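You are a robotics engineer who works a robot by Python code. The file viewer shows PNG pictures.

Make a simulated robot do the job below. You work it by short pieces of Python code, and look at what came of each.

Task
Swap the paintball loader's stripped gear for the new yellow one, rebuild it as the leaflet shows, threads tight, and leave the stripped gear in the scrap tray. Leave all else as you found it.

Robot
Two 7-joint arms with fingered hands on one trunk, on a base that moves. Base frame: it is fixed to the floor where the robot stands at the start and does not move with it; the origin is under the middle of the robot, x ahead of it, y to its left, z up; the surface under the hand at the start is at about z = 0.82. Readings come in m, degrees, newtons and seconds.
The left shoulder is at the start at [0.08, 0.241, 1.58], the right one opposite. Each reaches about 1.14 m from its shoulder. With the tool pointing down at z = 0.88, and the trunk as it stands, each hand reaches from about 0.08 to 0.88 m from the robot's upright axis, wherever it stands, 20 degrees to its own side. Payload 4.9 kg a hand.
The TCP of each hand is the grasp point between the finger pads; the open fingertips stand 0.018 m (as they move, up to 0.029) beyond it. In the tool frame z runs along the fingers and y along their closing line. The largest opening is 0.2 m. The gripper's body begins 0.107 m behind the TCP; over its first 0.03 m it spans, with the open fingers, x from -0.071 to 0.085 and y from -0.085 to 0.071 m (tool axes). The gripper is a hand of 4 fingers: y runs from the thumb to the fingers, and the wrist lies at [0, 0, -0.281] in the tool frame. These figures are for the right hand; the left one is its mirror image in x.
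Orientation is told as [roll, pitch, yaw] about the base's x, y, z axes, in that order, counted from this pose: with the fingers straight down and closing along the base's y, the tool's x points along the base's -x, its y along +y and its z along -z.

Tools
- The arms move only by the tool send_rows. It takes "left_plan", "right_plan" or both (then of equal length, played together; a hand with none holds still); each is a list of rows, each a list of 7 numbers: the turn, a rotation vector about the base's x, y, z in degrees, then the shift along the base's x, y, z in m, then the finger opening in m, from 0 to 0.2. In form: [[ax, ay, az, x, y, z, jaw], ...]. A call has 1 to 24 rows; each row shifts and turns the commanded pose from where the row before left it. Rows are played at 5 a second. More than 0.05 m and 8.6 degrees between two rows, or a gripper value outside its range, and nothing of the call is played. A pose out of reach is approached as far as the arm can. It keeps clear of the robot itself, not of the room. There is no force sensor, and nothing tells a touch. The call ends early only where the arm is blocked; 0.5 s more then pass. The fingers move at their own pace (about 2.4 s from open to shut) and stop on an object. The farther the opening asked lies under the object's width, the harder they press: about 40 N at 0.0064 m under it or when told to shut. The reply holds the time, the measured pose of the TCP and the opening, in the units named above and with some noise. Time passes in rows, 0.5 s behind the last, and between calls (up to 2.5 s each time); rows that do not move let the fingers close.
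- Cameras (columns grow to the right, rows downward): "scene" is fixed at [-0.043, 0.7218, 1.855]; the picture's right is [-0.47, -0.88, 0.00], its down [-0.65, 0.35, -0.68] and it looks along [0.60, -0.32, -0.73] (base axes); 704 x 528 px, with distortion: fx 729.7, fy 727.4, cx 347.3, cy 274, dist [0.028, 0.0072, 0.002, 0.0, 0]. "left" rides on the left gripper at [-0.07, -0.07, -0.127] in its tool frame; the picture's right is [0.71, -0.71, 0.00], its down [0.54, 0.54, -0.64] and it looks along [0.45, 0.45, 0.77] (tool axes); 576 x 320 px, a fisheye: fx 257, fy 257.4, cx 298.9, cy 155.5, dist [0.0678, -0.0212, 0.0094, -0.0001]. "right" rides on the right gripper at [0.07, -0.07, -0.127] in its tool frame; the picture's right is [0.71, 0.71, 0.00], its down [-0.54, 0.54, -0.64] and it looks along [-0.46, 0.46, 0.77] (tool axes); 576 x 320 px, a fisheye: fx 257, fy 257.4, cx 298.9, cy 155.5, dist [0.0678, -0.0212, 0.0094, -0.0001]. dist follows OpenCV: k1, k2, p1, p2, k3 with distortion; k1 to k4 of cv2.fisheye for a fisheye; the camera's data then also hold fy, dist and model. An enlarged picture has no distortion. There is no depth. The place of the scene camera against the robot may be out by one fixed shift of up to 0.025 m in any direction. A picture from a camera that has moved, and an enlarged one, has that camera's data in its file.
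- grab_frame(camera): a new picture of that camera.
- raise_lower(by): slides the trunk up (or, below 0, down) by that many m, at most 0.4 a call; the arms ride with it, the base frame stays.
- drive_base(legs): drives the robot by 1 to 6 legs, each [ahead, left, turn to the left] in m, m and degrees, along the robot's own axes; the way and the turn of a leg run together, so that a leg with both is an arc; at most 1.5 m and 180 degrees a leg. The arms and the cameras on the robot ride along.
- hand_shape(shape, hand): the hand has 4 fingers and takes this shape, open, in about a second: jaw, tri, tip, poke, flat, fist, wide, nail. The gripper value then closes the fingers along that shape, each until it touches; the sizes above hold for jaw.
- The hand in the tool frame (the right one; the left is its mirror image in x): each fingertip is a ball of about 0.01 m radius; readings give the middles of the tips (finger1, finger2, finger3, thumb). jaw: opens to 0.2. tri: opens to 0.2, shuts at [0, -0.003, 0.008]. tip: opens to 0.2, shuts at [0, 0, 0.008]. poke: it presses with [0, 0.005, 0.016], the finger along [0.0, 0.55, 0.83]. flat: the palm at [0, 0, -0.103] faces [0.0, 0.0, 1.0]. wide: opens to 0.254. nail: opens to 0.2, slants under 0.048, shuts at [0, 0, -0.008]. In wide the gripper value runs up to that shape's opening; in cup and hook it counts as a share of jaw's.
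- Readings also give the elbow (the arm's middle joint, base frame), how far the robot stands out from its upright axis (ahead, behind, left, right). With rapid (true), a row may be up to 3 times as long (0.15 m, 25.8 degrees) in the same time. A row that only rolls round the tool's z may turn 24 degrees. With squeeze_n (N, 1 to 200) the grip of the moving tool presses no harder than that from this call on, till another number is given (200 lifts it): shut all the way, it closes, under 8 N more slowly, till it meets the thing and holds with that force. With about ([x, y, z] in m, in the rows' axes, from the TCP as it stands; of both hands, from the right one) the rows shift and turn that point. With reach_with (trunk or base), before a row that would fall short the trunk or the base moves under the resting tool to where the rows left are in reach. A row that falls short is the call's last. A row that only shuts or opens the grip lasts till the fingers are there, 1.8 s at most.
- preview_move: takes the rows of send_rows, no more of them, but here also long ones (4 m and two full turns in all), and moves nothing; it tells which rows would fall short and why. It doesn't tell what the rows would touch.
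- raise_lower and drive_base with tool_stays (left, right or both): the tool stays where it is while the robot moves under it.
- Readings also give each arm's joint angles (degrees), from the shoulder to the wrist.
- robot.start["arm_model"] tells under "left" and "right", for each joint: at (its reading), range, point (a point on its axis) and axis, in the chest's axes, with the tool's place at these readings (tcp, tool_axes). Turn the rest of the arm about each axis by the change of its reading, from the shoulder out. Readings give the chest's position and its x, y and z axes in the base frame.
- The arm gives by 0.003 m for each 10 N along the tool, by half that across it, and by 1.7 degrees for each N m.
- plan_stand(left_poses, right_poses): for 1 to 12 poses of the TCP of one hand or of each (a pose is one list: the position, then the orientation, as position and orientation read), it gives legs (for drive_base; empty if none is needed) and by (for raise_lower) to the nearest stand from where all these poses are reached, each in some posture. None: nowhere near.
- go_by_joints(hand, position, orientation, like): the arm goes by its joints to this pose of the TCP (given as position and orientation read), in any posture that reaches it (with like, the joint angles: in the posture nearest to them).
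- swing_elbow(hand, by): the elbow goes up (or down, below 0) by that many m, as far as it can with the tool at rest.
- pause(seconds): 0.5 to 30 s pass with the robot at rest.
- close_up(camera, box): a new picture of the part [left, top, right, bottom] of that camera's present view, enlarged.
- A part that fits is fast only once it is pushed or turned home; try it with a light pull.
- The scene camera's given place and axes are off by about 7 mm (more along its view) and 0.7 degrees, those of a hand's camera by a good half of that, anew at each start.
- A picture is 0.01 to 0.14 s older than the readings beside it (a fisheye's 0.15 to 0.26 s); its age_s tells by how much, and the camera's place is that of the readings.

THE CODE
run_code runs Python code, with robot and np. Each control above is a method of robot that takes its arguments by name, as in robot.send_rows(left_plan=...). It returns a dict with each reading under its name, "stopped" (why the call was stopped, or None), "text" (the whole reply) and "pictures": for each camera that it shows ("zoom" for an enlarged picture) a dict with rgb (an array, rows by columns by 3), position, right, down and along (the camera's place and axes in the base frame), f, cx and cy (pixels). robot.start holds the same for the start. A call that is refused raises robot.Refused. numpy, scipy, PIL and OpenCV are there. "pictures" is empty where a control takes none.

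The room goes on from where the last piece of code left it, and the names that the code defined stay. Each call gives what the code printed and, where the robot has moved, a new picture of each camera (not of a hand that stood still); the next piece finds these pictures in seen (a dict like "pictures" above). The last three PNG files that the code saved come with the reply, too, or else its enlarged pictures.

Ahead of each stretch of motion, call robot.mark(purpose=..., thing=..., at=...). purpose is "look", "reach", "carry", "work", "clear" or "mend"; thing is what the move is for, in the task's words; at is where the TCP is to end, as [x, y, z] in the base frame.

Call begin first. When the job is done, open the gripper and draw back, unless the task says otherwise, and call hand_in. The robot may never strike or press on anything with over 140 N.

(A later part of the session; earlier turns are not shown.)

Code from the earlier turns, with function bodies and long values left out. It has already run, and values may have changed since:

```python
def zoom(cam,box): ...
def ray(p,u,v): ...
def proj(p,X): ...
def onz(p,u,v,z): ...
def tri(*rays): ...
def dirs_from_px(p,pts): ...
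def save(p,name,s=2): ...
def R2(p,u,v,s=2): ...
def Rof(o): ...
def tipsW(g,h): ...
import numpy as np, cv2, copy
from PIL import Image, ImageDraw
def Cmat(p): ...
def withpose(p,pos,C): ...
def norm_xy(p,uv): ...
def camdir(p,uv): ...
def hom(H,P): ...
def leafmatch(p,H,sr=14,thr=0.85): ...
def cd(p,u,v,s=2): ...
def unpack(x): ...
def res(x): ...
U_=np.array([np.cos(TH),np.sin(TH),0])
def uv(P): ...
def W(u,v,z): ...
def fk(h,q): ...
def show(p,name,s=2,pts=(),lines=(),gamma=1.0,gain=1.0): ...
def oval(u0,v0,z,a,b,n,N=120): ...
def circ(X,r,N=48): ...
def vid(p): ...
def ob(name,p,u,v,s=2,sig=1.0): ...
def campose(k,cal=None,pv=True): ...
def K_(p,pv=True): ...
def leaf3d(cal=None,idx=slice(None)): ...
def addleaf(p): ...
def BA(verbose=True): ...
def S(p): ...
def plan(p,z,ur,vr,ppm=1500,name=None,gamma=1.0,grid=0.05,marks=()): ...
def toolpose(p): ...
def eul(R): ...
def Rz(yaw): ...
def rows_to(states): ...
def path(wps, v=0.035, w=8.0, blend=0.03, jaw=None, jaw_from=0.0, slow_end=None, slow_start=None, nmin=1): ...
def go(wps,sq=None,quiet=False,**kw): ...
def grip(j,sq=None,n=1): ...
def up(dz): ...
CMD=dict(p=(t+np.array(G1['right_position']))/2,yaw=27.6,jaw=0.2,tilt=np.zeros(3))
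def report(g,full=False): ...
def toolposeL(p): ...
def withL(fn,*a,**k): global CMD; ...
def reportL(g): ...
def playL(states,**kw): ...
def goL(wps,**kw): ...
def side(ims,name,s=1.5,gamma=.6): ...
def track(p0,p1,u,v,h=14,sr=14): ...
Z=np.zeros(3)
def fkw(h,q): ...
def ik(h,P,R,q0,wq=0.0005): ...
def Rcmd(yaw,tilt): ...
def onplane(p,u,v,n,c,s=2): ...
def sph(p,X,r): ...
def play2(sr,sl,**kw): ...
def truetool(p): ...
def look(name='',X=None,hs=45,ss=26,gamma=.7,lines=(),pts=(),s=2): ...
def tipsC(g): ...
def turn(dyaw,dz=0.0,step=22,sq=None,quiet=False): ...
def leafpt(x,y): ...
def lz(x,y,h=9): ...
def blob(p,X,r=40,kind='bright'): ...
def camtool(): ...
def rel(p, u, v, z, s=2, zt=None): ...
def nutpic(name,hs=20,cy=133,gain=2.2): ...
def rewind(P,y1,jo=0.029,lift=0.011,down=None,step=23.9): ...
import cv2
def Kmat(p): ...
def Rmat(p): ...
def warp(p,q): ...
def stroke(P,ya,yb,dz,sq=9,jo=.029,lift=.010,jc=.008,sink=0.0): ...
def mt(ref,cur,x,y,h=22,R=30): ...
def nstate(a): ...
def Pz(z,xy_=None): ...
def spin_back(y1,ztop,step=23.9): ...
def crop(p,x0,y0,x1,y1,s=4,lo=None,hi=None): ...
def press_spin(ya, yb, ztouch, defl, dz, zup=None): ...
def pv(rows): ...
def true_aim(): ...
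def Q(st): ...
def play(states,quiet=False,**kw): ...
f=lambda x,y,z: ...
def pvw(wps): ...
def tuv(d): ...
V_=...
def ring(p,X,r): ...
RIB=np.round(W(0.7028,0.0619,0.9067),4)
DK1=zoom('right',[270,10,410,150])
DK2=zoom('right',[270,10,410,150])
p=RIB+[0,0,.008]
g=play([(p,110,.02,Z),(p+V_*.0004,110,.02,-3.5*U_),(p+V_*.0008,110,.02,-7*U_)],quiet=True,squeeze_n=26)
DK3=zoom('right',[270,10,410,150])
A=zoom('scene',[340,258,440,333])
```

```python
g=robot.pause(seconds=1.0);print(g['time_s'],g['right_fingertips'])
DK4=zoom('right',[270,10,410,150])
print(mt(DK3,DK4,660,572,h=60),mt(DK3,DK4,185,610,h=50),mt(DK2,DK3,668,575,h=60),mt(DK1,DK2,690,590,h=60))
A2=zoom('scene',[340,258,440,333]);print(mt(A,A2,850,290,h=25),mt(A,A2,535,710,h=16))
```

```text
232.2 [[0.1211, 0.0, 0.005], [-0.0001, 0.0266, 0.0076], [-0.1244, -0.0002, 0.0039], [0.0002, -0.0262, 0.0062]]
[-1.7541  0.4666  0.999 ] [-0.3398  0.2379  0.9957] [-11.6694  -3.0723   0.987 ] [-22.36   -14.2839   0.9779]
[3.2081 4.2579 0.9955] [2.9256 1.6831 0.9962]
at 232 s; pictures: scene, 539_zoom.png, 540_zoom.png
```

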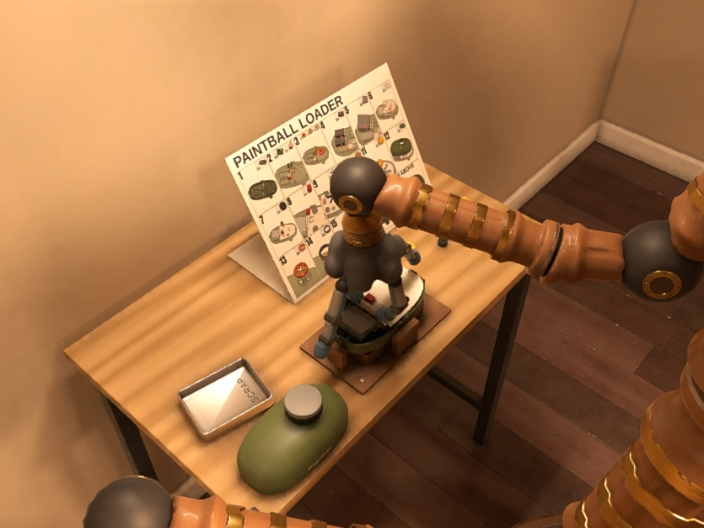

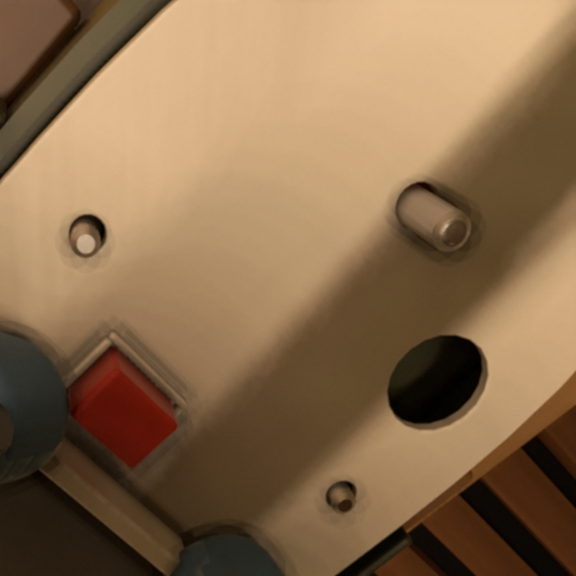

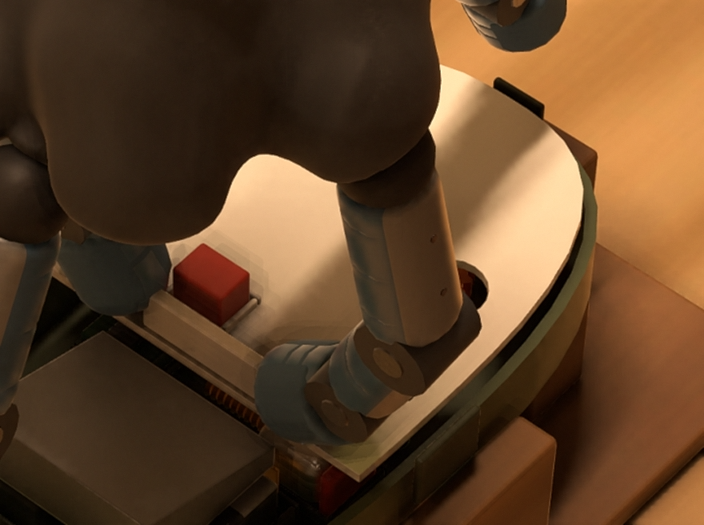

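```python
robot.mark(purpose='carry',thing='deck',at=[float(x) for x in RIB+[0,0,.045]])
p=CMD['p'].copy();TD=-8*U_
g=play([(p+[0,0,.005],110,.02,-7.5*U_),(p+[0,0,.011],110,.02,TD)],quiet=True,squeeze_n=32);report(g)
DK5=zoom('right',[270,10,410,150]);show(K_(DK5),'h33.png',s=1.5,gamma=.8)
print(mt(DK4,DK5,660,572,h=60),mt(DK4,DK5,185,610,h=50))
A=zoom('scene',[340,258,440,333]);show(S(A),'s33.png',s=1.5,gamma=.8)
```

```text
t 233.1 stop None | cmd [0.6405 0.296  0.9257] yaw 110.0 | read-cmd [-0.2  1.2  0.7] ori [0.2, 8.3, 110.6] open 0.0374 | cam-cmd [-1.   0.   1.1] [  0.19   8.28 110.65]
   q [-46.0, 15.7, 27.6, 88.3, -15.0, -105.4, -157.0] tips [[0.1156, -0.0003, 0.0053], [0.0002, 0.0256, 0.0065], [-0.1244, -0.0002, 0.0039], [0.0002, -0.0262, 0.0062]]
[-0.5085 -5.549   0.9936] [ 0.7712 -0.2671  0.9639]
at 233 s; pictures: scene, right, h33.png, s33.png
```

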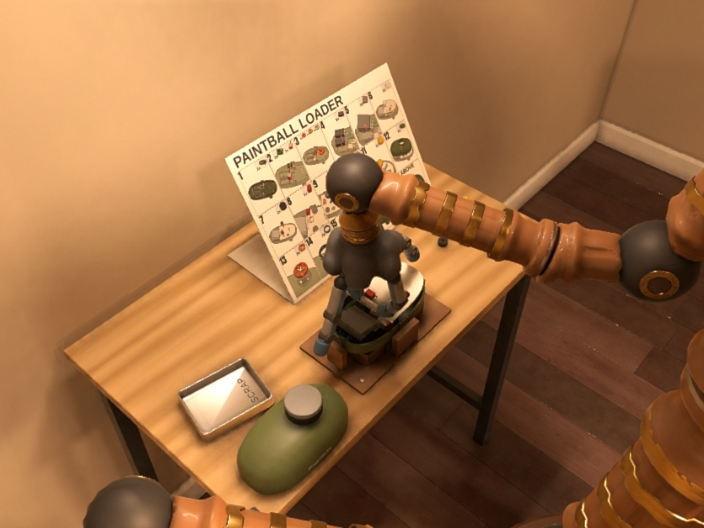

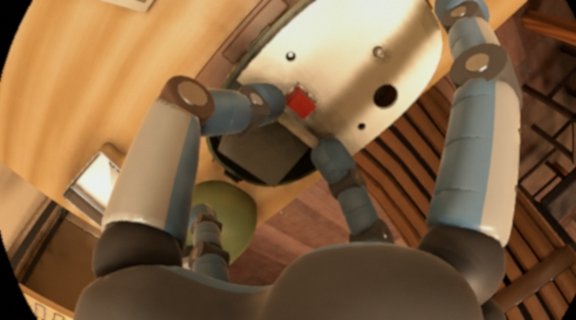

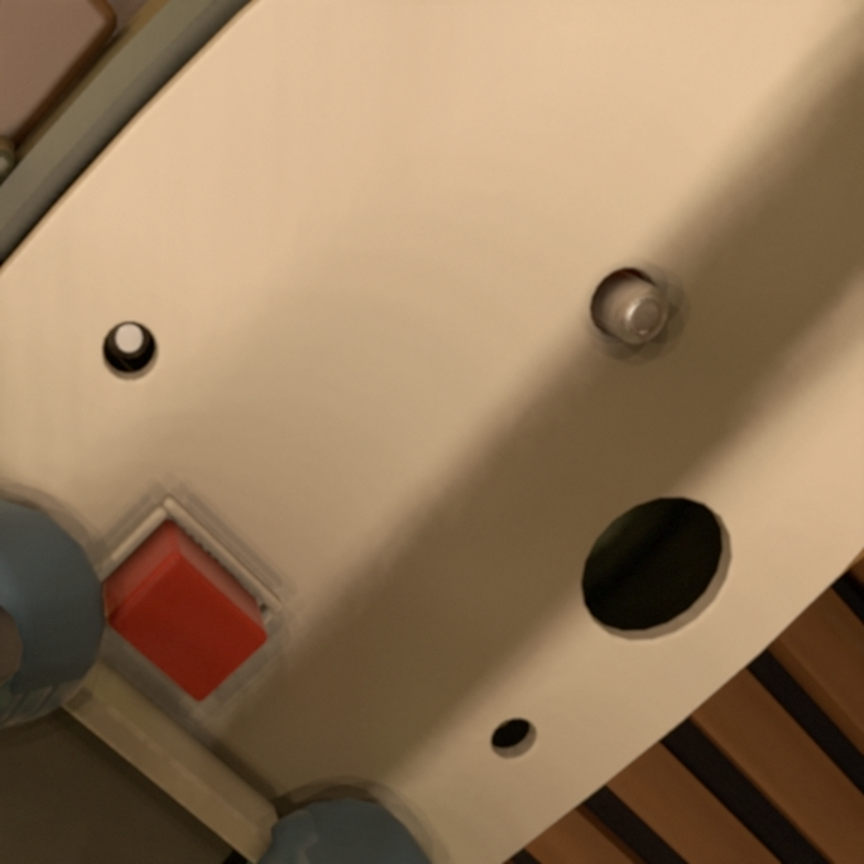

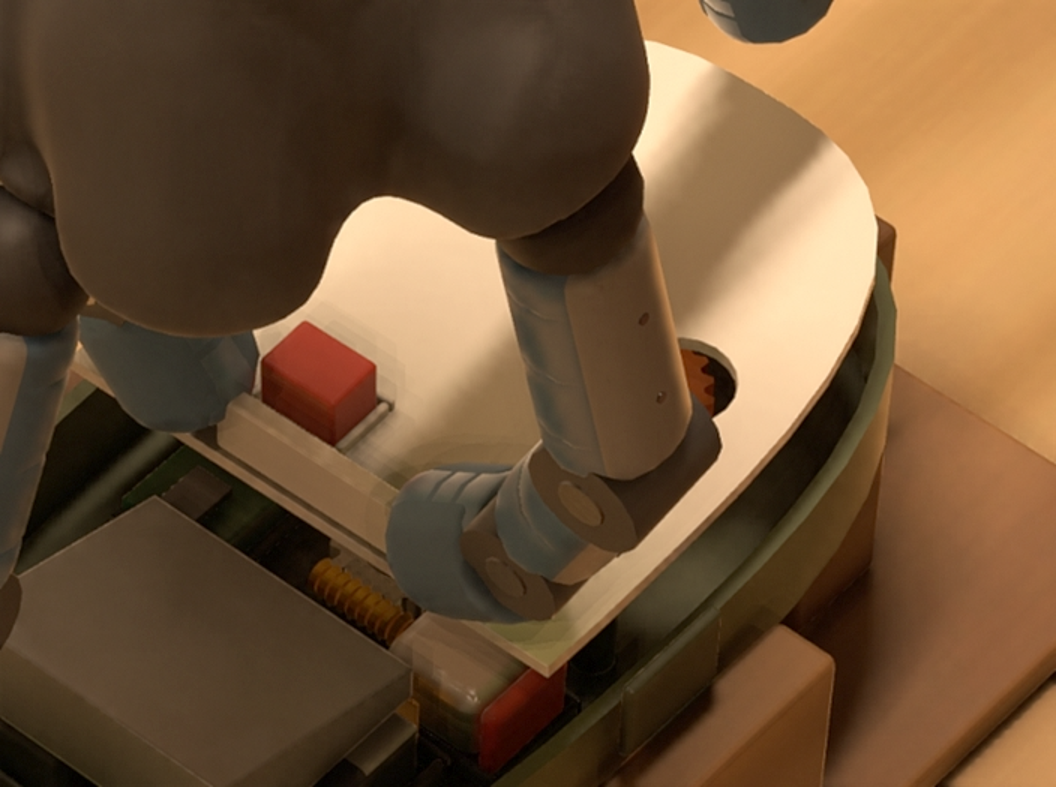

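```python
p=CMD['p'].copy();DECK_XY=p[:2].copy()
g=play([(p+[0,0,.006],110,.02,TD),(p+[0,0,.013],110,.02,TD),(p+[0,0,.024],110,.02,TD)],quiet=True);report(g)
DK6=zoom('right',[270,10,410,150]);show(K_(DK6),'h34.png',s=1.5,gamma=.8)
print(mt(DK5,DK6,660,572,h=60),mt(DK5,DK6,185,610,h=50))
A=zoom('scene',[340,258,440,333]);show(S(A),'s34.png',s=1.5,gamma=.6)
```

```text
t 234.1 stop None | cmd [0.6405 0.296  0.9497] yaw 110.0 | read-cmd [ 0.  -0.9  0.1] ori [0.2, 8.3, 110.6] open 0.0374 | cam-cmd [1.4 0.2 0.6] [  0.19   8.28 110.62]
   q [-45.6, 16.2, 27.1, 90.9, -15.4, -108.5, -157.7] tips [[0.1156, -0.0003, 0.0053], [0.0002, 0.0256, 0.0065], [-0.1244, -0.0002, 0.0039], [0.0002, -0.0262, 0.0062]]
[-0.3507 -5.2089  0.8657] [-0.6861 -1.0685  0.9805]
at 234 s; pictures: scene, right, h34.png, s34.png
```

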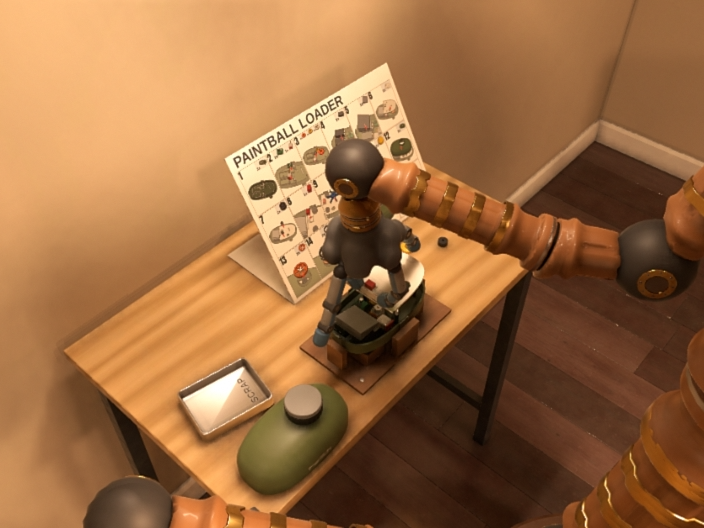

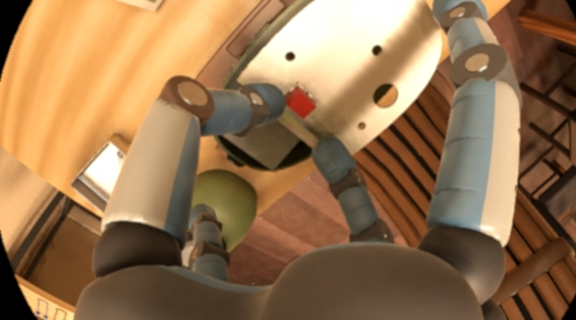

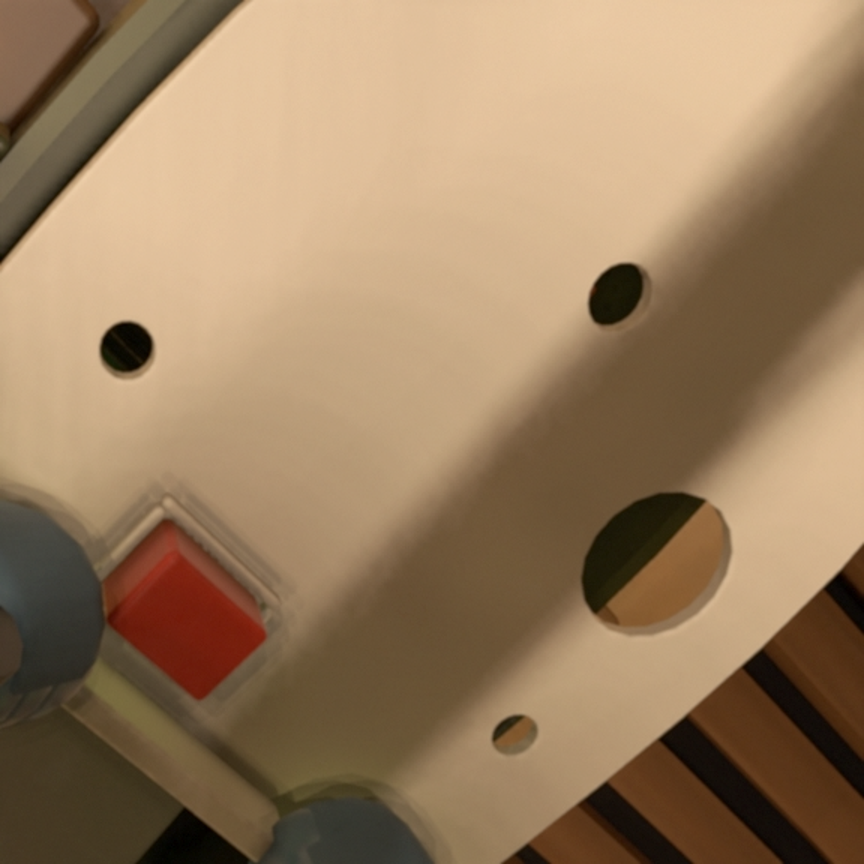

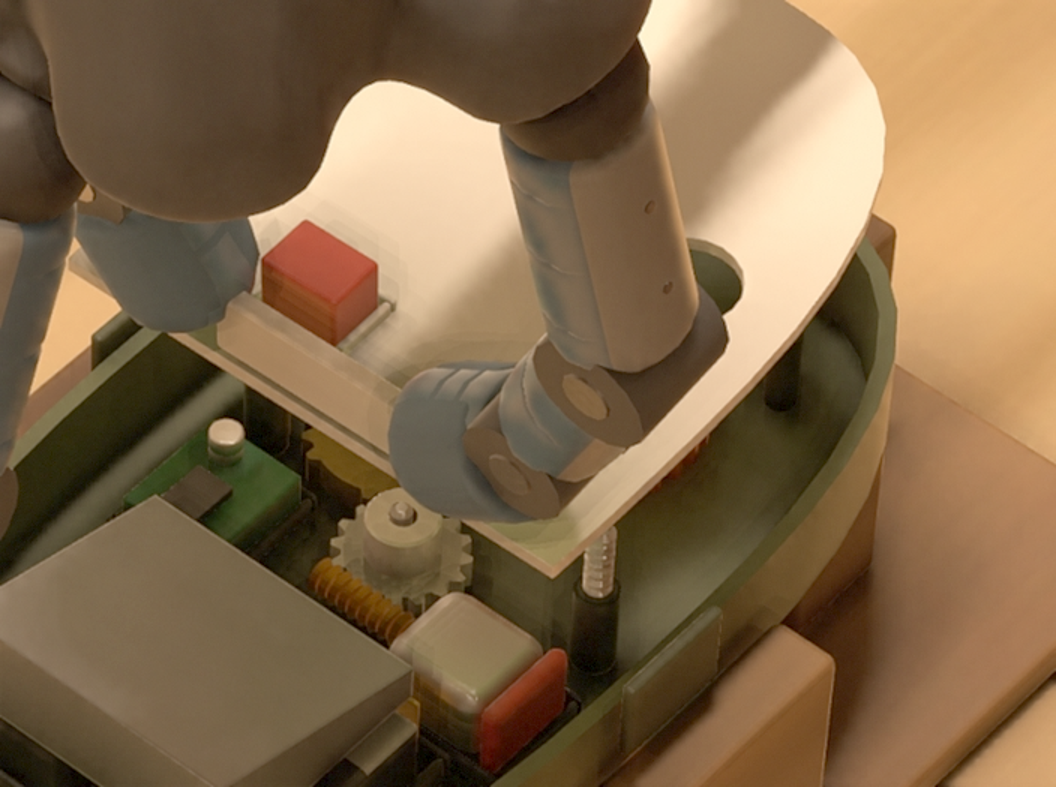

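```python
DECK_T=np.round(W(0.696,-0.220,0.8398),4);robot.mark(purpose='carry',thing='deck',at=[float(x) for x in DECK_T])
def tl(yaw,deg): 
    a=np.radians(yaw-110);c,s=np.cos(a),np.sin(a);return -deg*np.array([c*U_[0]-s*U_[1],s*U_[0]+c*U_[1],0])
wp=[(W(0.703,0.035,0.962),100,tl(100,8)),(W(0.70,-0.05,0.962),70,tl(70,8)),(W(0.698,-0.13,0.955),40,tl(40,8)),(W(0.696,-0.20,0.935),10,tl(10,8)),(DECK_T+[0,0,.055],-10,tl(-10,8)),(DECK_T+[0,0,.018],-10,tl(-10,7))]
st=path(wp,v=.022,w=6,slow_end=.008,slow_start=.008)
print(len(st),robot.preview_move(right_plan=rows_to(st[:24]))['text'][:100])
g=play(st,quiet=True);report(g)
DK7=zoom('right',[270,10,410,150]);print(mt(DK6,DK7,660,572,h=60),mt(DK6,DK7,185,610,h=50));show(K_(DK7),'h35.png',s=1.2,gamma=.8)
```

```text
23 every row is in reach
right fingertips at the last pose, as now bent (base frame): [[0.615, 0.047, 0
t 239.0 stop None | cmd [0.7294 0.0275 0.8578] yaw -10.0 | read-cmd [ 1.  -0.2 -0.3] ori [-0.3, 7.2, -9.6] open 0.0376 | cam-cmd [2.8 1.4 0.8] [-0.26  7.17 -9.63]
   q [-38.7, 10.8, 59.9, 89.4, -7.6, -101.7, -74.0] tips [[0.1156, -0.0003, 0.0053], [0.0002, 0.0256, 0.0065], [-0.1244, -0.0002, 0.0039], [0.0002, -0.0262, 0.0062]]
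[ 7.3569 16.2591  0.8224] [-0.924  -0.9812  0.7849]
at 239 s; pictures: scene, right, h35.png
```

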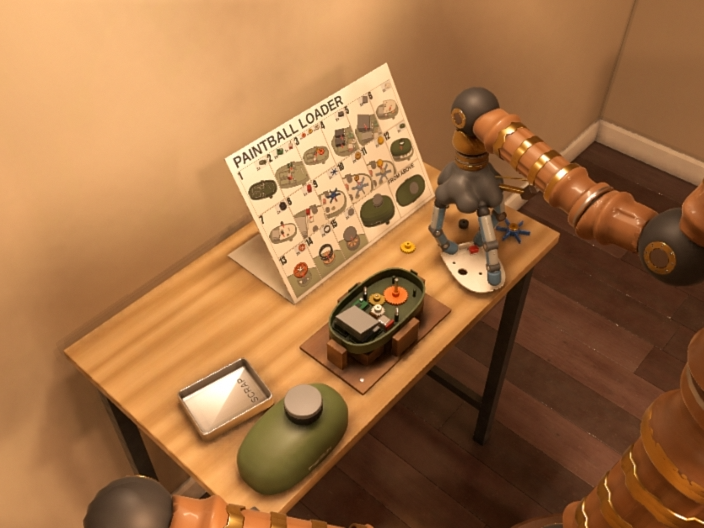

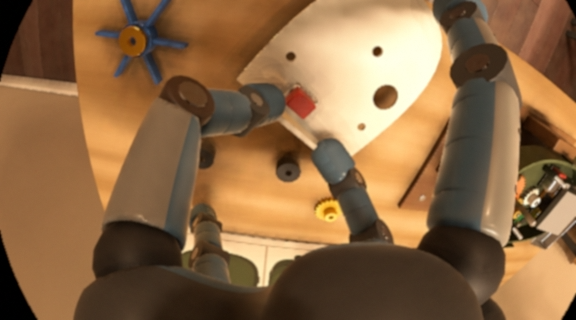

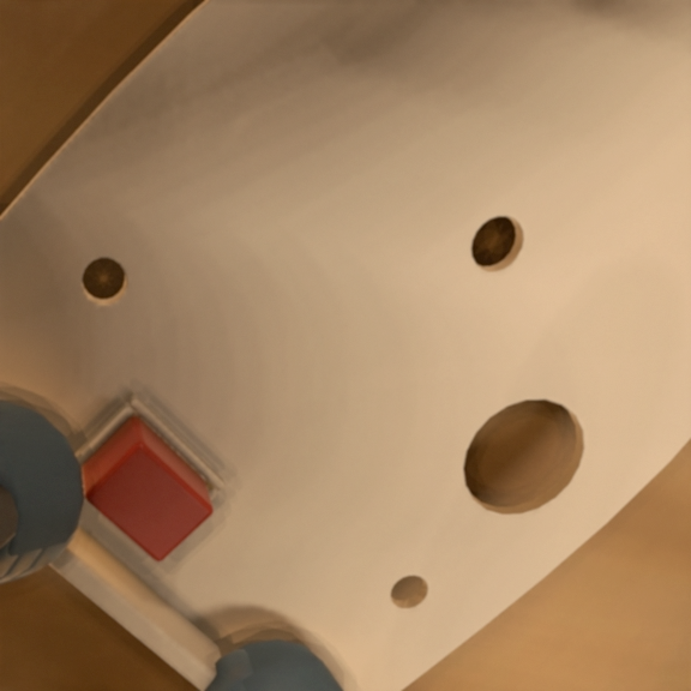

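```python
g=play([(DECK_T+[0,0,.012],-10,.02,tl(-10,4.3)),(DECK_T+[0,0,.006],-10,.02,tl(-10,2)),(DECK_T+[0,0,.002],-10,.02,tl(-10,.5)),(DECK_T,-10,.02,Z)],quiet=True);report(g)
DK8=zoom('right',[270,10,410,150])
robot.mark(purpose='clear',thing='deck',at=[float(x) for x in DECK_T+[0,0,.02]])
g=play([(DECK_T,-10,.047,Z)],quiet=True);report(g)
DK9=zoom('right',[270,10,410,150]);DK9b=zoom('right',[244,80,354,190]);show(K_(DK9),'h36.png',s=1.2,gamma=.8)
G1=zoom('scene',[352,278,416,326]);show(S(G1),'g1.png',s=2,gamma=.7)
```

```text
t 240.0 stop None | cmd [0.7294 0.0275 0.8398] yaw -10.0 | read-cmd [-0.1  0.3  2.8] ori [-0.1, 0.1, -9.6] open 0.0375 | cam-cmd [ 3.4 -0.9  1.6] [-0.06  0.28 -9.71]
   q [-44.4, 3.9, 58.6, 92.1, -3.2, -94.3, -67.0] tips [[0.1156, -0.0003, 0.0053], [0.0002, 0.0256, 0.0065], [-0.1244, -0.0002, 0.0039], [0.0002, -0.0262, 0.0062]]
t 241.3 stop None | cmd [0.7294 0.0275 0.8398] yaw -10.0 | read-cmd [-0.2 -0.1  2.5] ori [0.0, 0.1, -9.6] open 0.0501 | cam-cmd [2.8 0.1 3.1] [ 0.02  0.13 -9.64]
   q [-44.4, 3.7, 58.6, 92.2, -3.0, -94.2, -67.0] tips [[0.1207, -0.0002, 0.0031], [-0.0008, 0.032, 0.0069], [-0.1277, 0.0001, 0.0023], [-0.0001, -0.0321, 0.0064]]
at 241 s; pictures: scene, right, h36.png, g1.png
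```

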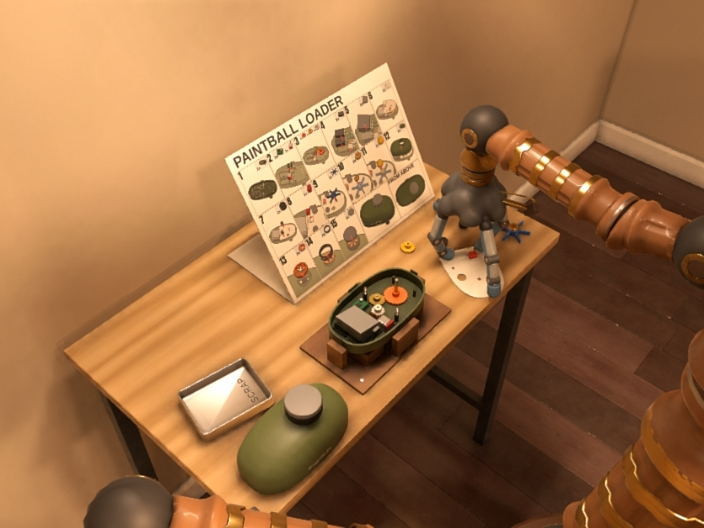

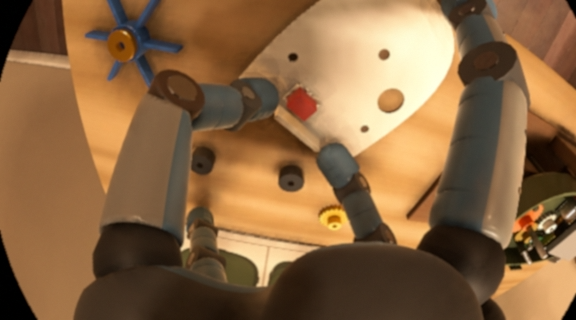

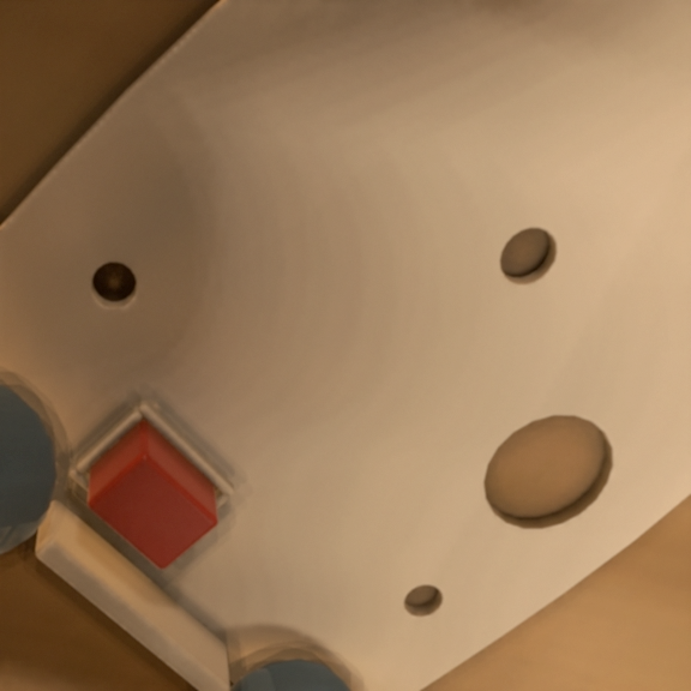

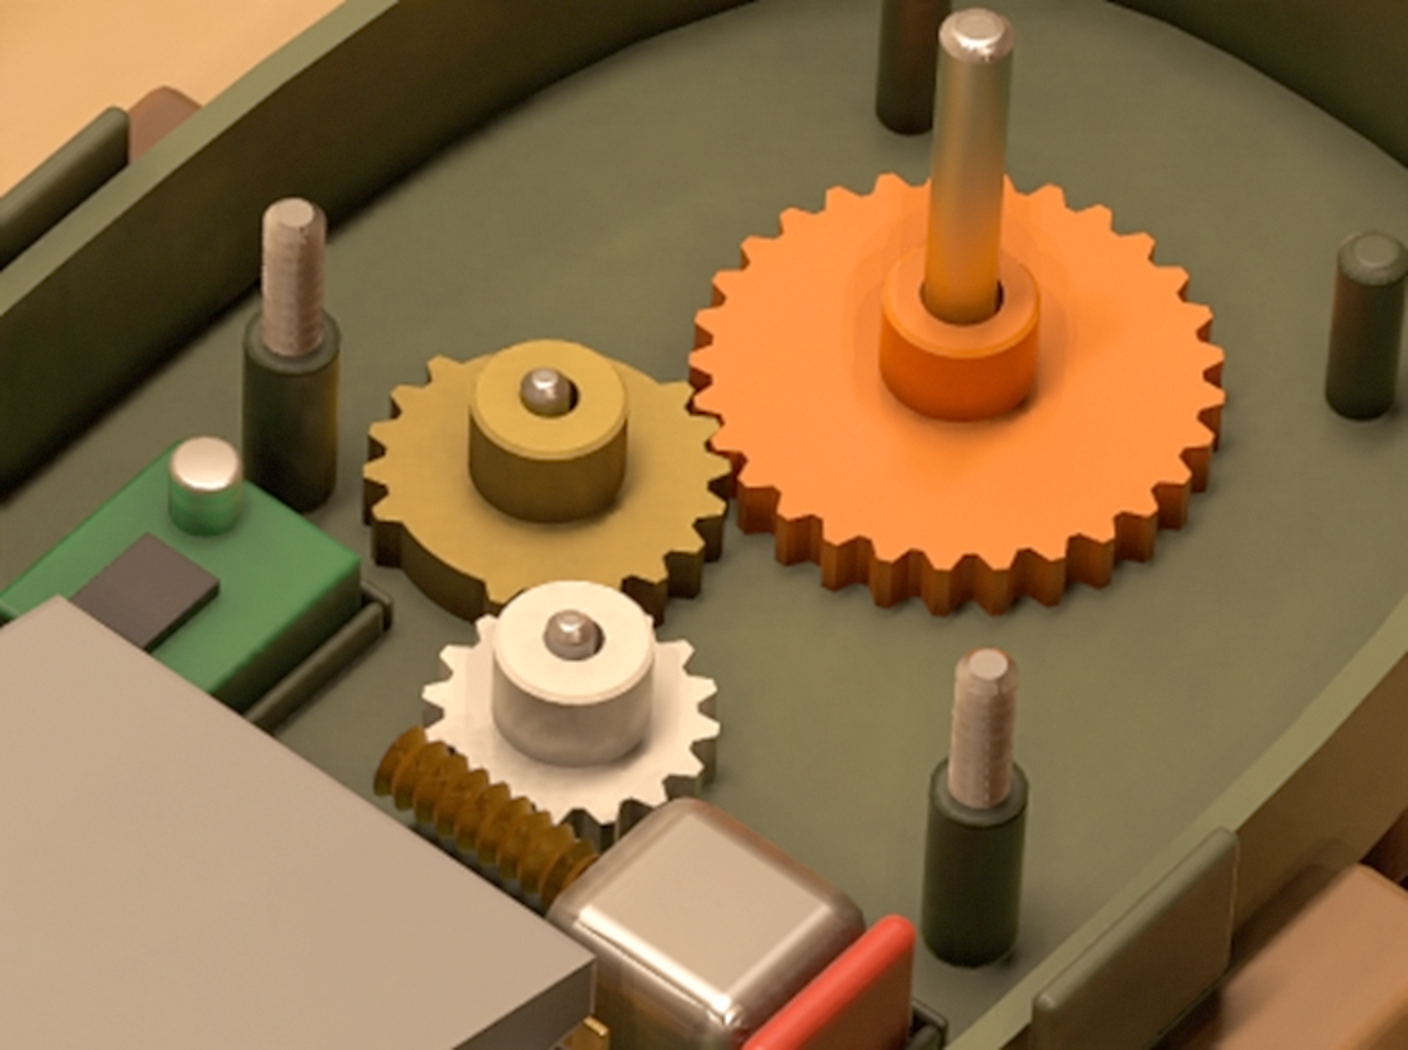

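```python
L=S(G1);f=lambda x,y,z: uv(onz(L,x/2,y/2,z))
print('far stud top',f(294,213,.898),'post top',f(293,338,.8837),'near stud top',f(988,663,.898),f(978,788,.8837),'shaft top',f(976,27,.9123))
def zat(x,y,ref):
    zs=np.arange(.85,.92,.0001);d=[np.linalg.norm(f(x,y,z)[:2]-ref[:2]) for z in zs];i=np.argmin(d);return round(zs[i],4),round(d[i]*1000,2)
fs=f(294,213,.898);ns=f(988,663,.898);sh=f(976,27,.9123)
print('floor',zat(290,477,fs),zat(970,930,ns))
print('orange hub top',zat(961,296,sh),'hub base',zat(959,358,sh),'disc',zat(957,368,sh))
for z in (.878,.880,.882): print(z,'olive hub',f(548,398,z),'pin',f(545,381,z+.002),'white',f(574,641,z))
print('button',f(206,462,.88),'post2',f(1374,252,.8837))
G2=zoom('scene',[380,225,436,267]);show(S(G2),'g2.png',s=2,gamma=.8)
```

```text
far stud top [0.7395 0.0315 0.898 ] post top [0.7389 0.032  0.8837] near stud top [0.6679 0.0312 0.898 ] [0.6675 0.0318 0.8837] shaft top [ 0.7037 -0.0101  0.9123]
floor (np.float64(0.8658), np.float64(0.19)) (np.float64(0.8652), np.float64(0.13))
orange hub top (np.float64(0.8801), np.float64(0.3)) hub base (np.float64(0.8725), np.float64(0.49)) disc (np.float64(0.8712), np.float64(0.38))
0.878 olive hub [0.7225 0.0192 0.878 ] pin [0.7228 0.0194 0.88  ] white [0.7042 0.0376 0.878 ]
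0.88 olive hub [0.7214 0.0206 0.88  ] pin [0.7217 0.0207 0.882 ] white [0.7031 0.039  0.88  ]
0.882 olive hub [0.7203 0.022  0.882 ] pin [0.7206 0.0221 0.884 ] white [0.702  0.0403 0.882 ]
button [0.7375 0.0443 0.88  ] post2 [ 0.6795 -0.0337  0.8837]
at 241 s; pictures: g2.png
```

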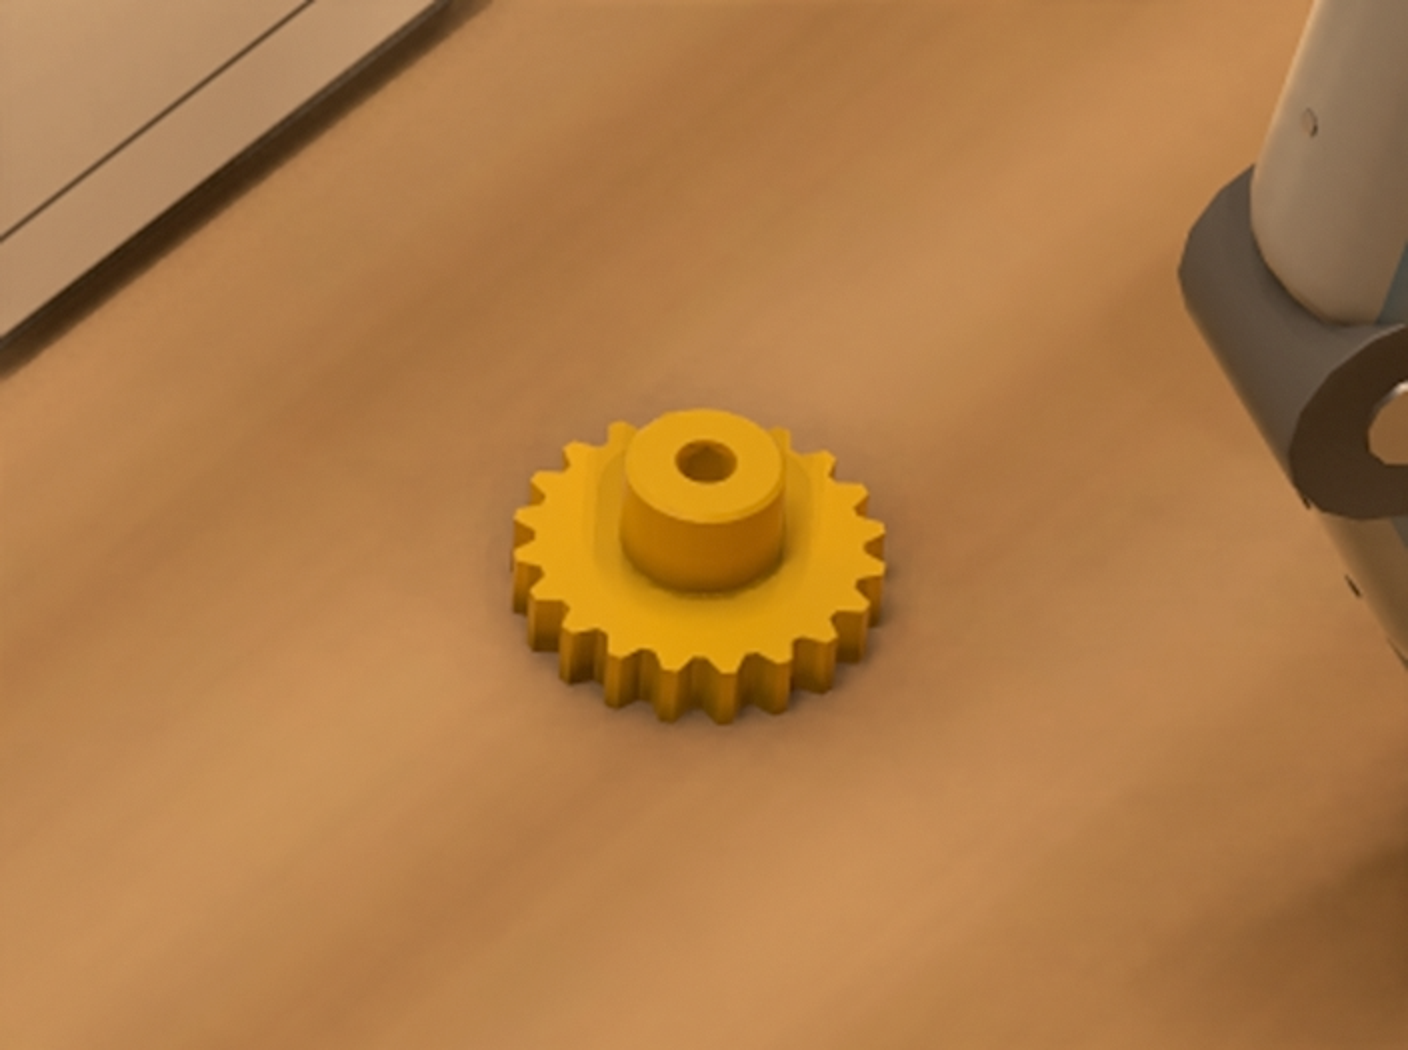

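```python
OG=np.round(W(0.7214,0.0206,0.8925),4);robot.mark(purpose='reach',thing='stripped gear',at=[float(x) for x in OG])
wp=[(DECK_T+[0,0,.06],-6),(W(0.71,-0.11,0.955),8),(OG+[0,0,.06],19.7),(OG+[0,0,.03],19.7)]
st=path(wp,v=.035,w=8,slow_end=.008,jaw=0.022,jaw_from=.25)
print(len(st),robot.preview_move(right_plan=rows_to(st))['text'][:100])
g=play(st,quiet=True,squeeze_n=4);report(g)
A,B=look('37',X=W(0.7214,0.0206,0.885),ss=26,hs=50)
```

```text
12 every row is in reach
right fingertips at the last pose, as now bent (base frame): [[0.558, 0.221, 0
t 244.2 stop None | cmd [0.6722 0.2626 0.9225] yaw 19.7 | read-cmd [0.8 0.3 2. ] ori [-0.4, 0.1, 20.4] open 0.0235 | cam-cmd [-0.  -0.1  1.7] [-0.35  0.1  20.29]
   q [-52.9, 15.2, 45.8, 92.1, -11.4, -102.6, -76.9] tips [[0.1441, -0.0003, -0.0118], [-0.0003, 0.0194, 0.0071], [-0.1445, 0.0001, -0.0107], [0.0002, -0.0197, 0.0079]]
at 244 s; pictures: scene, right, s37.png, h37.png
```

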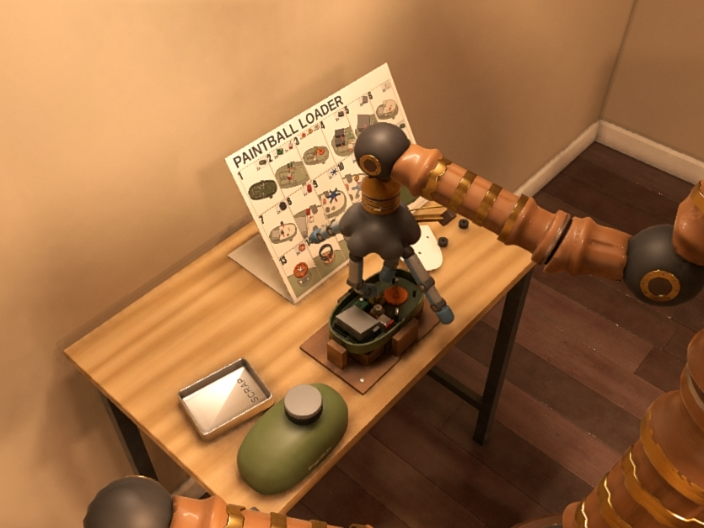

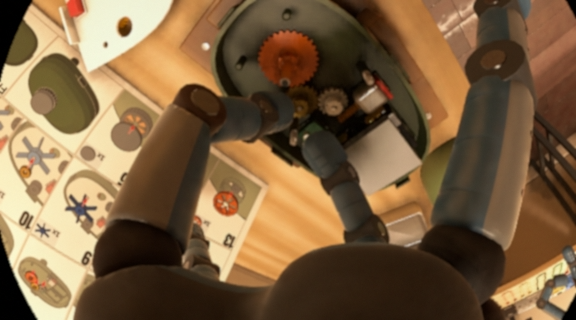

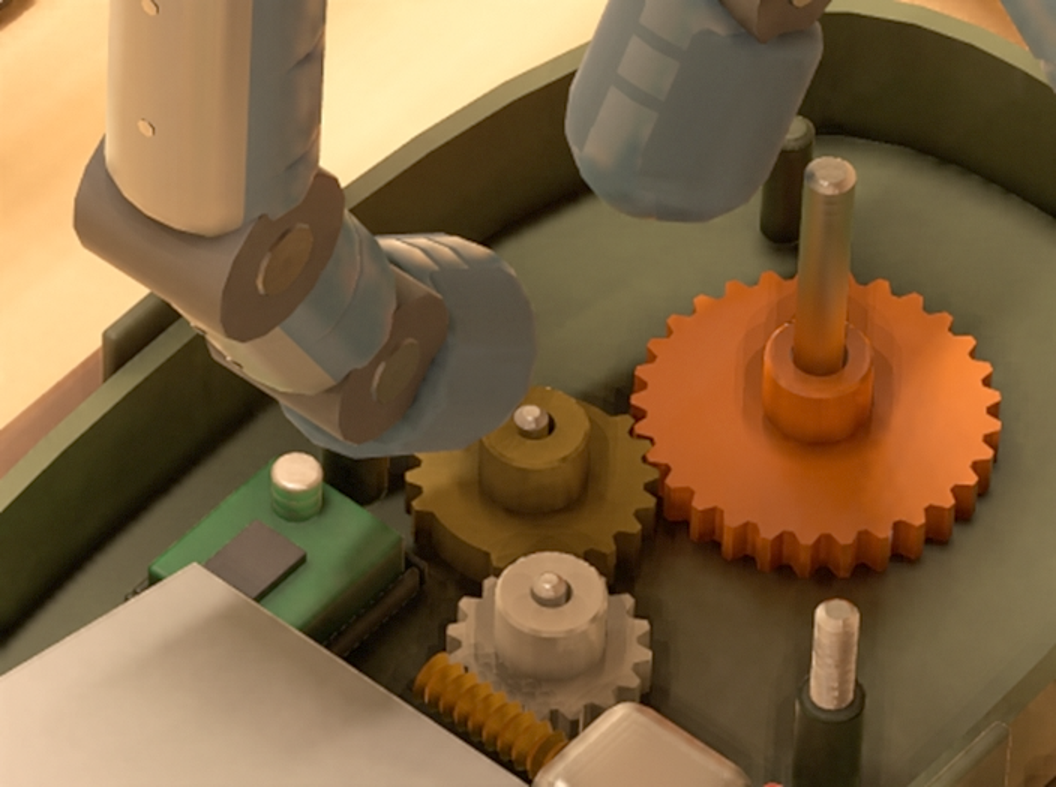

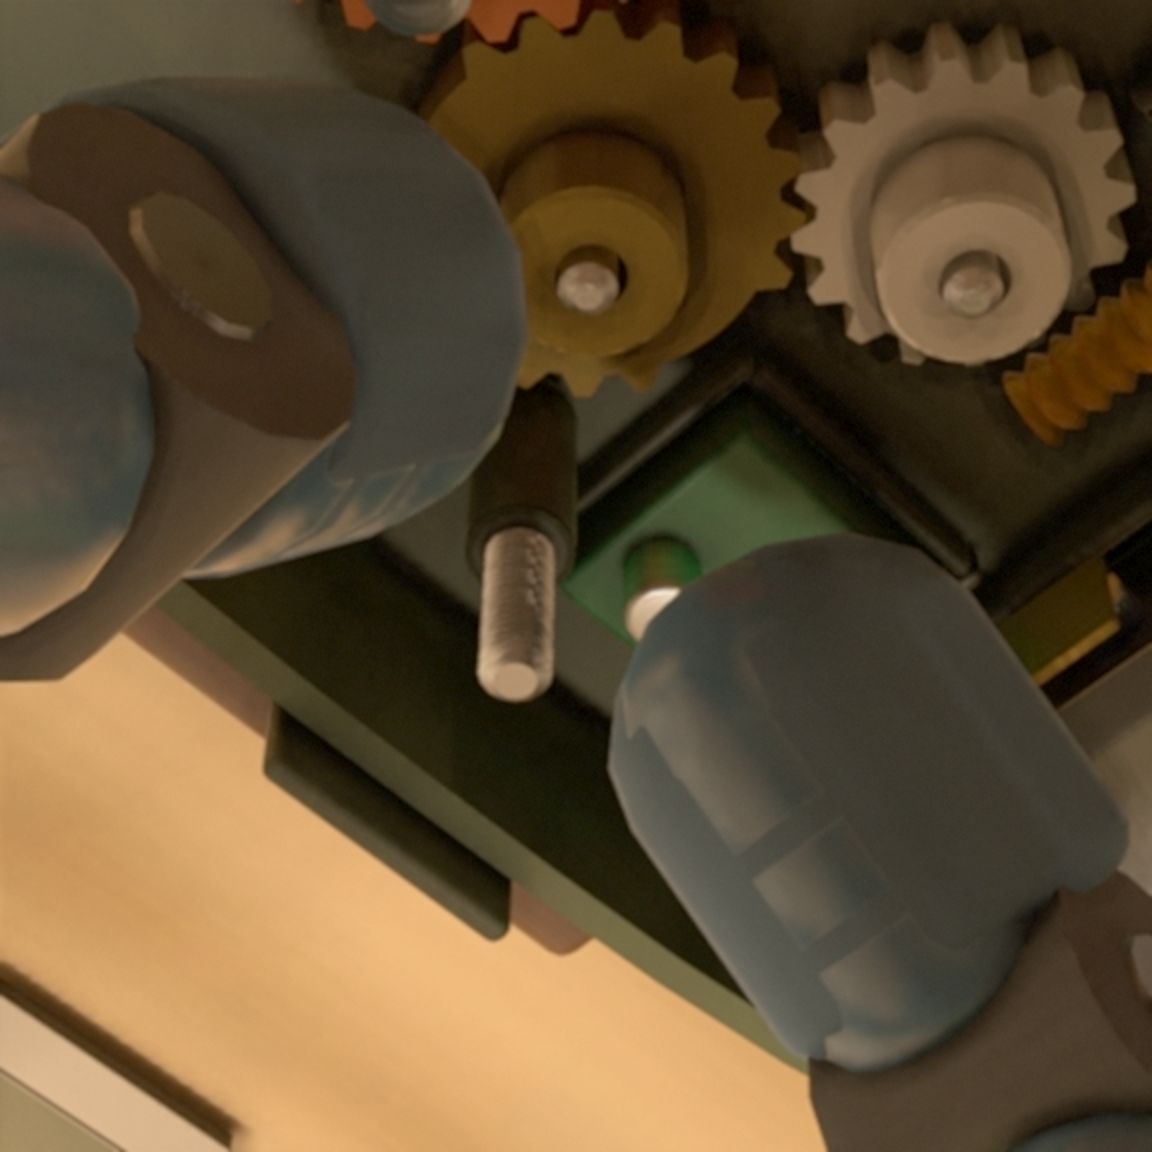

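```python
print('hub',tuv(rel(B,593,271,.880)),'pin',tuv(rel(B,586,290,.8825)),'far stud',tuv(rel(B,514,680,.898)),'white',tuv(rel(B,973,280,.880)))
GB0=zoom('right',[255,45,355,145]);show(K_(GB0),'h38.png',s=2,gamma=.6)
def topview(p,C,z,half=.03,px=900,gamma=.7):
    # picture p warped onto the level plane z, centred on C; right = -v, up = +u
    s=np.linspace(-half,half,px);dv,du=np.meshgrid(-s,-s)
    X=np.array([C[0],C[1],z])+du[...,None]*U_+dv[...,None]*V_
    q=proj(p,X.reshape(-1,3)).reshape(px,px,2).astype(np.float32)
    a=cv2.remap(p['rgb'],q[...,0],q[...,1],cv2.INTER_CUBIC);return ((a/255.)**gamma*255).astype(np.uint8)
OGC=W(0.7214,0.0206,0)
t=topview(S(G1),OGC,.872,half=.032,px=1000);cv2.drawMarker(t,(500,500),(255,0,255));Image.fromarray(t).save('tv.png')
```

```text
hub [-0.1316  0.3234] pin [0.2084 0.0022] far stud [18.2027 11.3267] white [-17.7729  18.7855]
at 244 s; pictures: h38.png, tv.png
```

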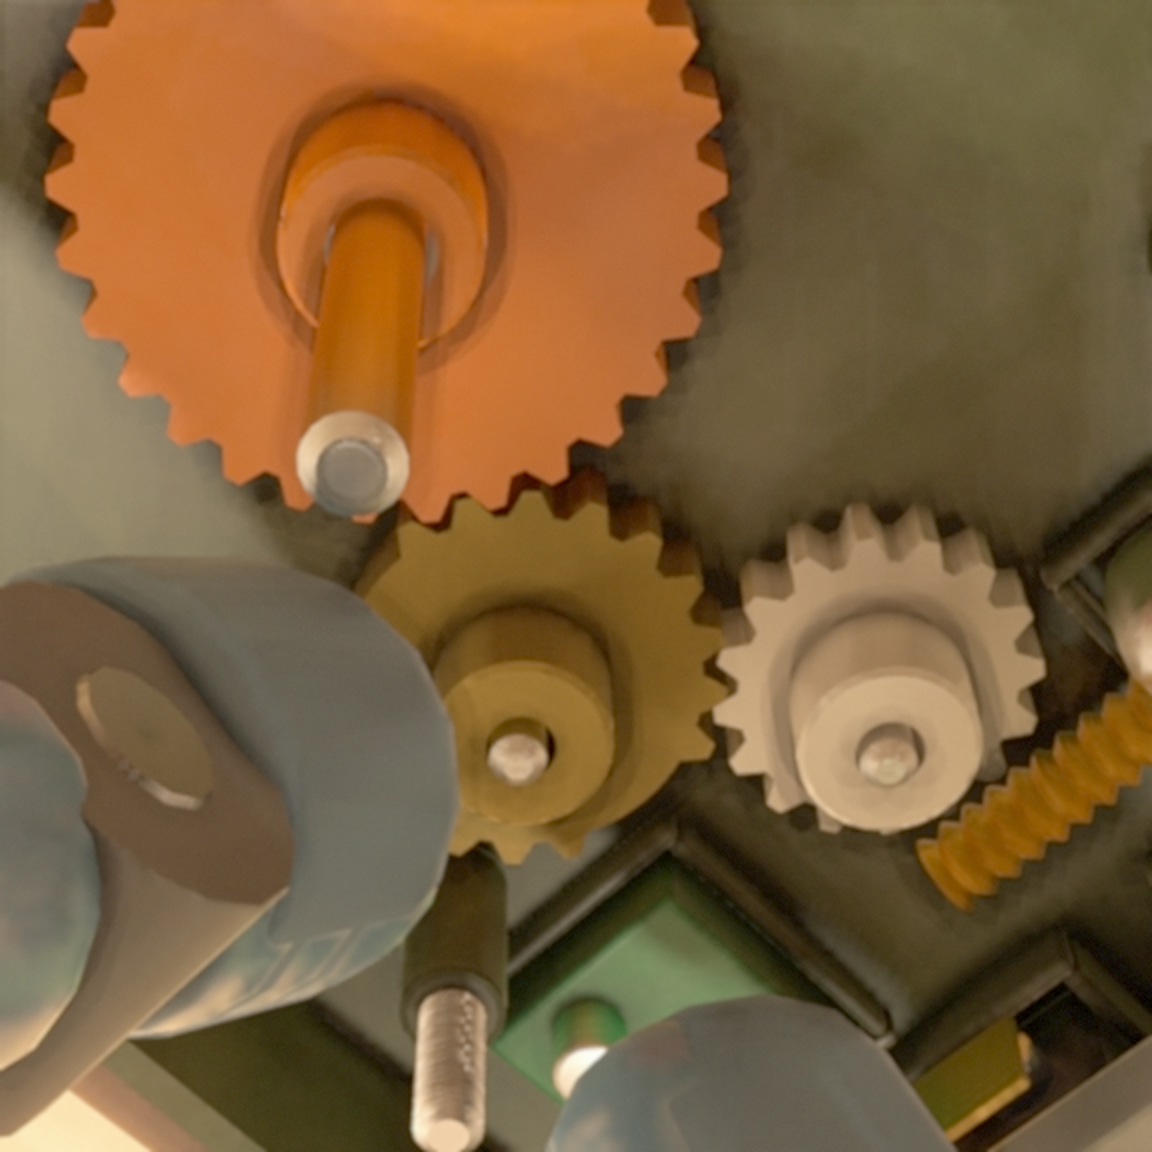

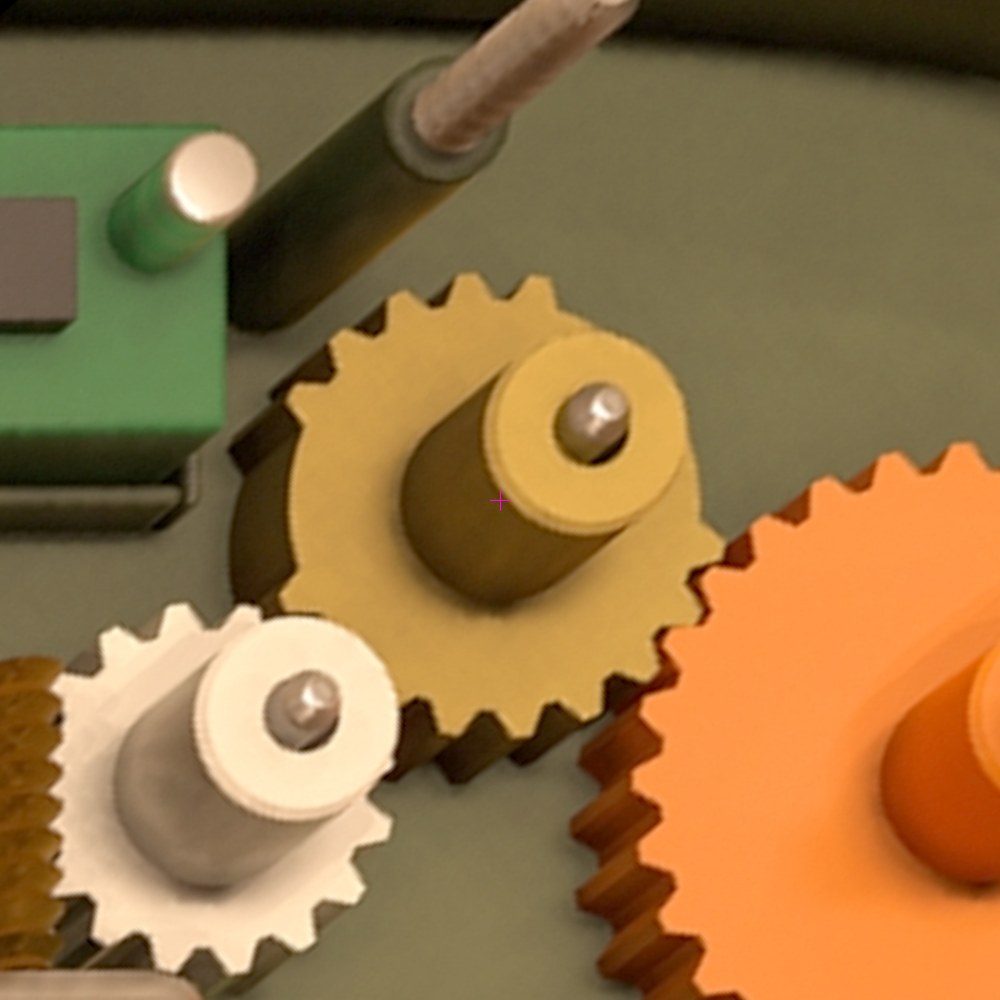

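```python
def ray(p,u,v,s):
    d=Rmat(p).T@np.array([((u+.5)/s-.5-p['cx'])/p['f'],((v+.5)/s-.5-p['cy'])/p['f'],1]);return np.array(p['position'],float),d/np.linalg.norm(d)
def hray(p,u,v,s=2):
    # ray of a hand picture from the commanded pose
    o,C=camtool();R=Rcmd(CMD['yaw']+0.4,CMD['tilt']);d=R@C@cd(p,u,v,s);return CMD['p']+[0,0,.0013]+R@o,d/np.linalg.norm(d)
def meet(*rs):
    A_=sum(np.eye(3)-np.outer(d,d) for o,d in rs);b=sum((np.eye(3)-np.outer(d,d))@o for o,d in rs);X=np.linalg.solve(A_,b)
    return X,max(np.linalg.norm((np.eye(3)-np.outer(d,d))@(X-o)) for o,d in rs)*1000
L=S(G1)
for n,a,b in (('board corner',(360,560),(668,903)),('board far corner',(238,487),(495,1048)),('hub',(548,398),(523,742)),('pin',(545,378),(517,764)),('white hub',(574,641),(889,748)),('far stud',(294,213),(448,1136)),('shaft',(976,27),(352,470)),('button',(206,462),(585,1075))):
    X,e=meet(ray(L,*a,2),hray(GB0,*b));print(n,uv(X),round(e,2),tuv(X-OGC))
```

```text
board corner [0.7247 0.0403 0.8748] 0.32 [ 3.3047 19.7473]
board far corner [0.7404 0.0401 0.8746] 3.03 [19.0278 19.4922]
hub [0.7212 0.0209 0.8804] 0.09 [-0.2493  0.2579]
pin [0.7217 0.0209 0.8826] 0.03 [0.2557 0.2712]
white hub [0.7031 0.0391 0.8802] 0.11 [-18.2511  18.4924]
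far stud [0.7393 0.0319 0.8985] 0.04 [17.8539 11.2876]
shaft [ 0.7036 -0.01    0.9124] 0.09 [-17.8092 -30.5762]
button [0.7375 0.0445 0.8805] 0.18 [16.1139 23.9102]
at 244 s; pictures: none, as the robot has not moved
```

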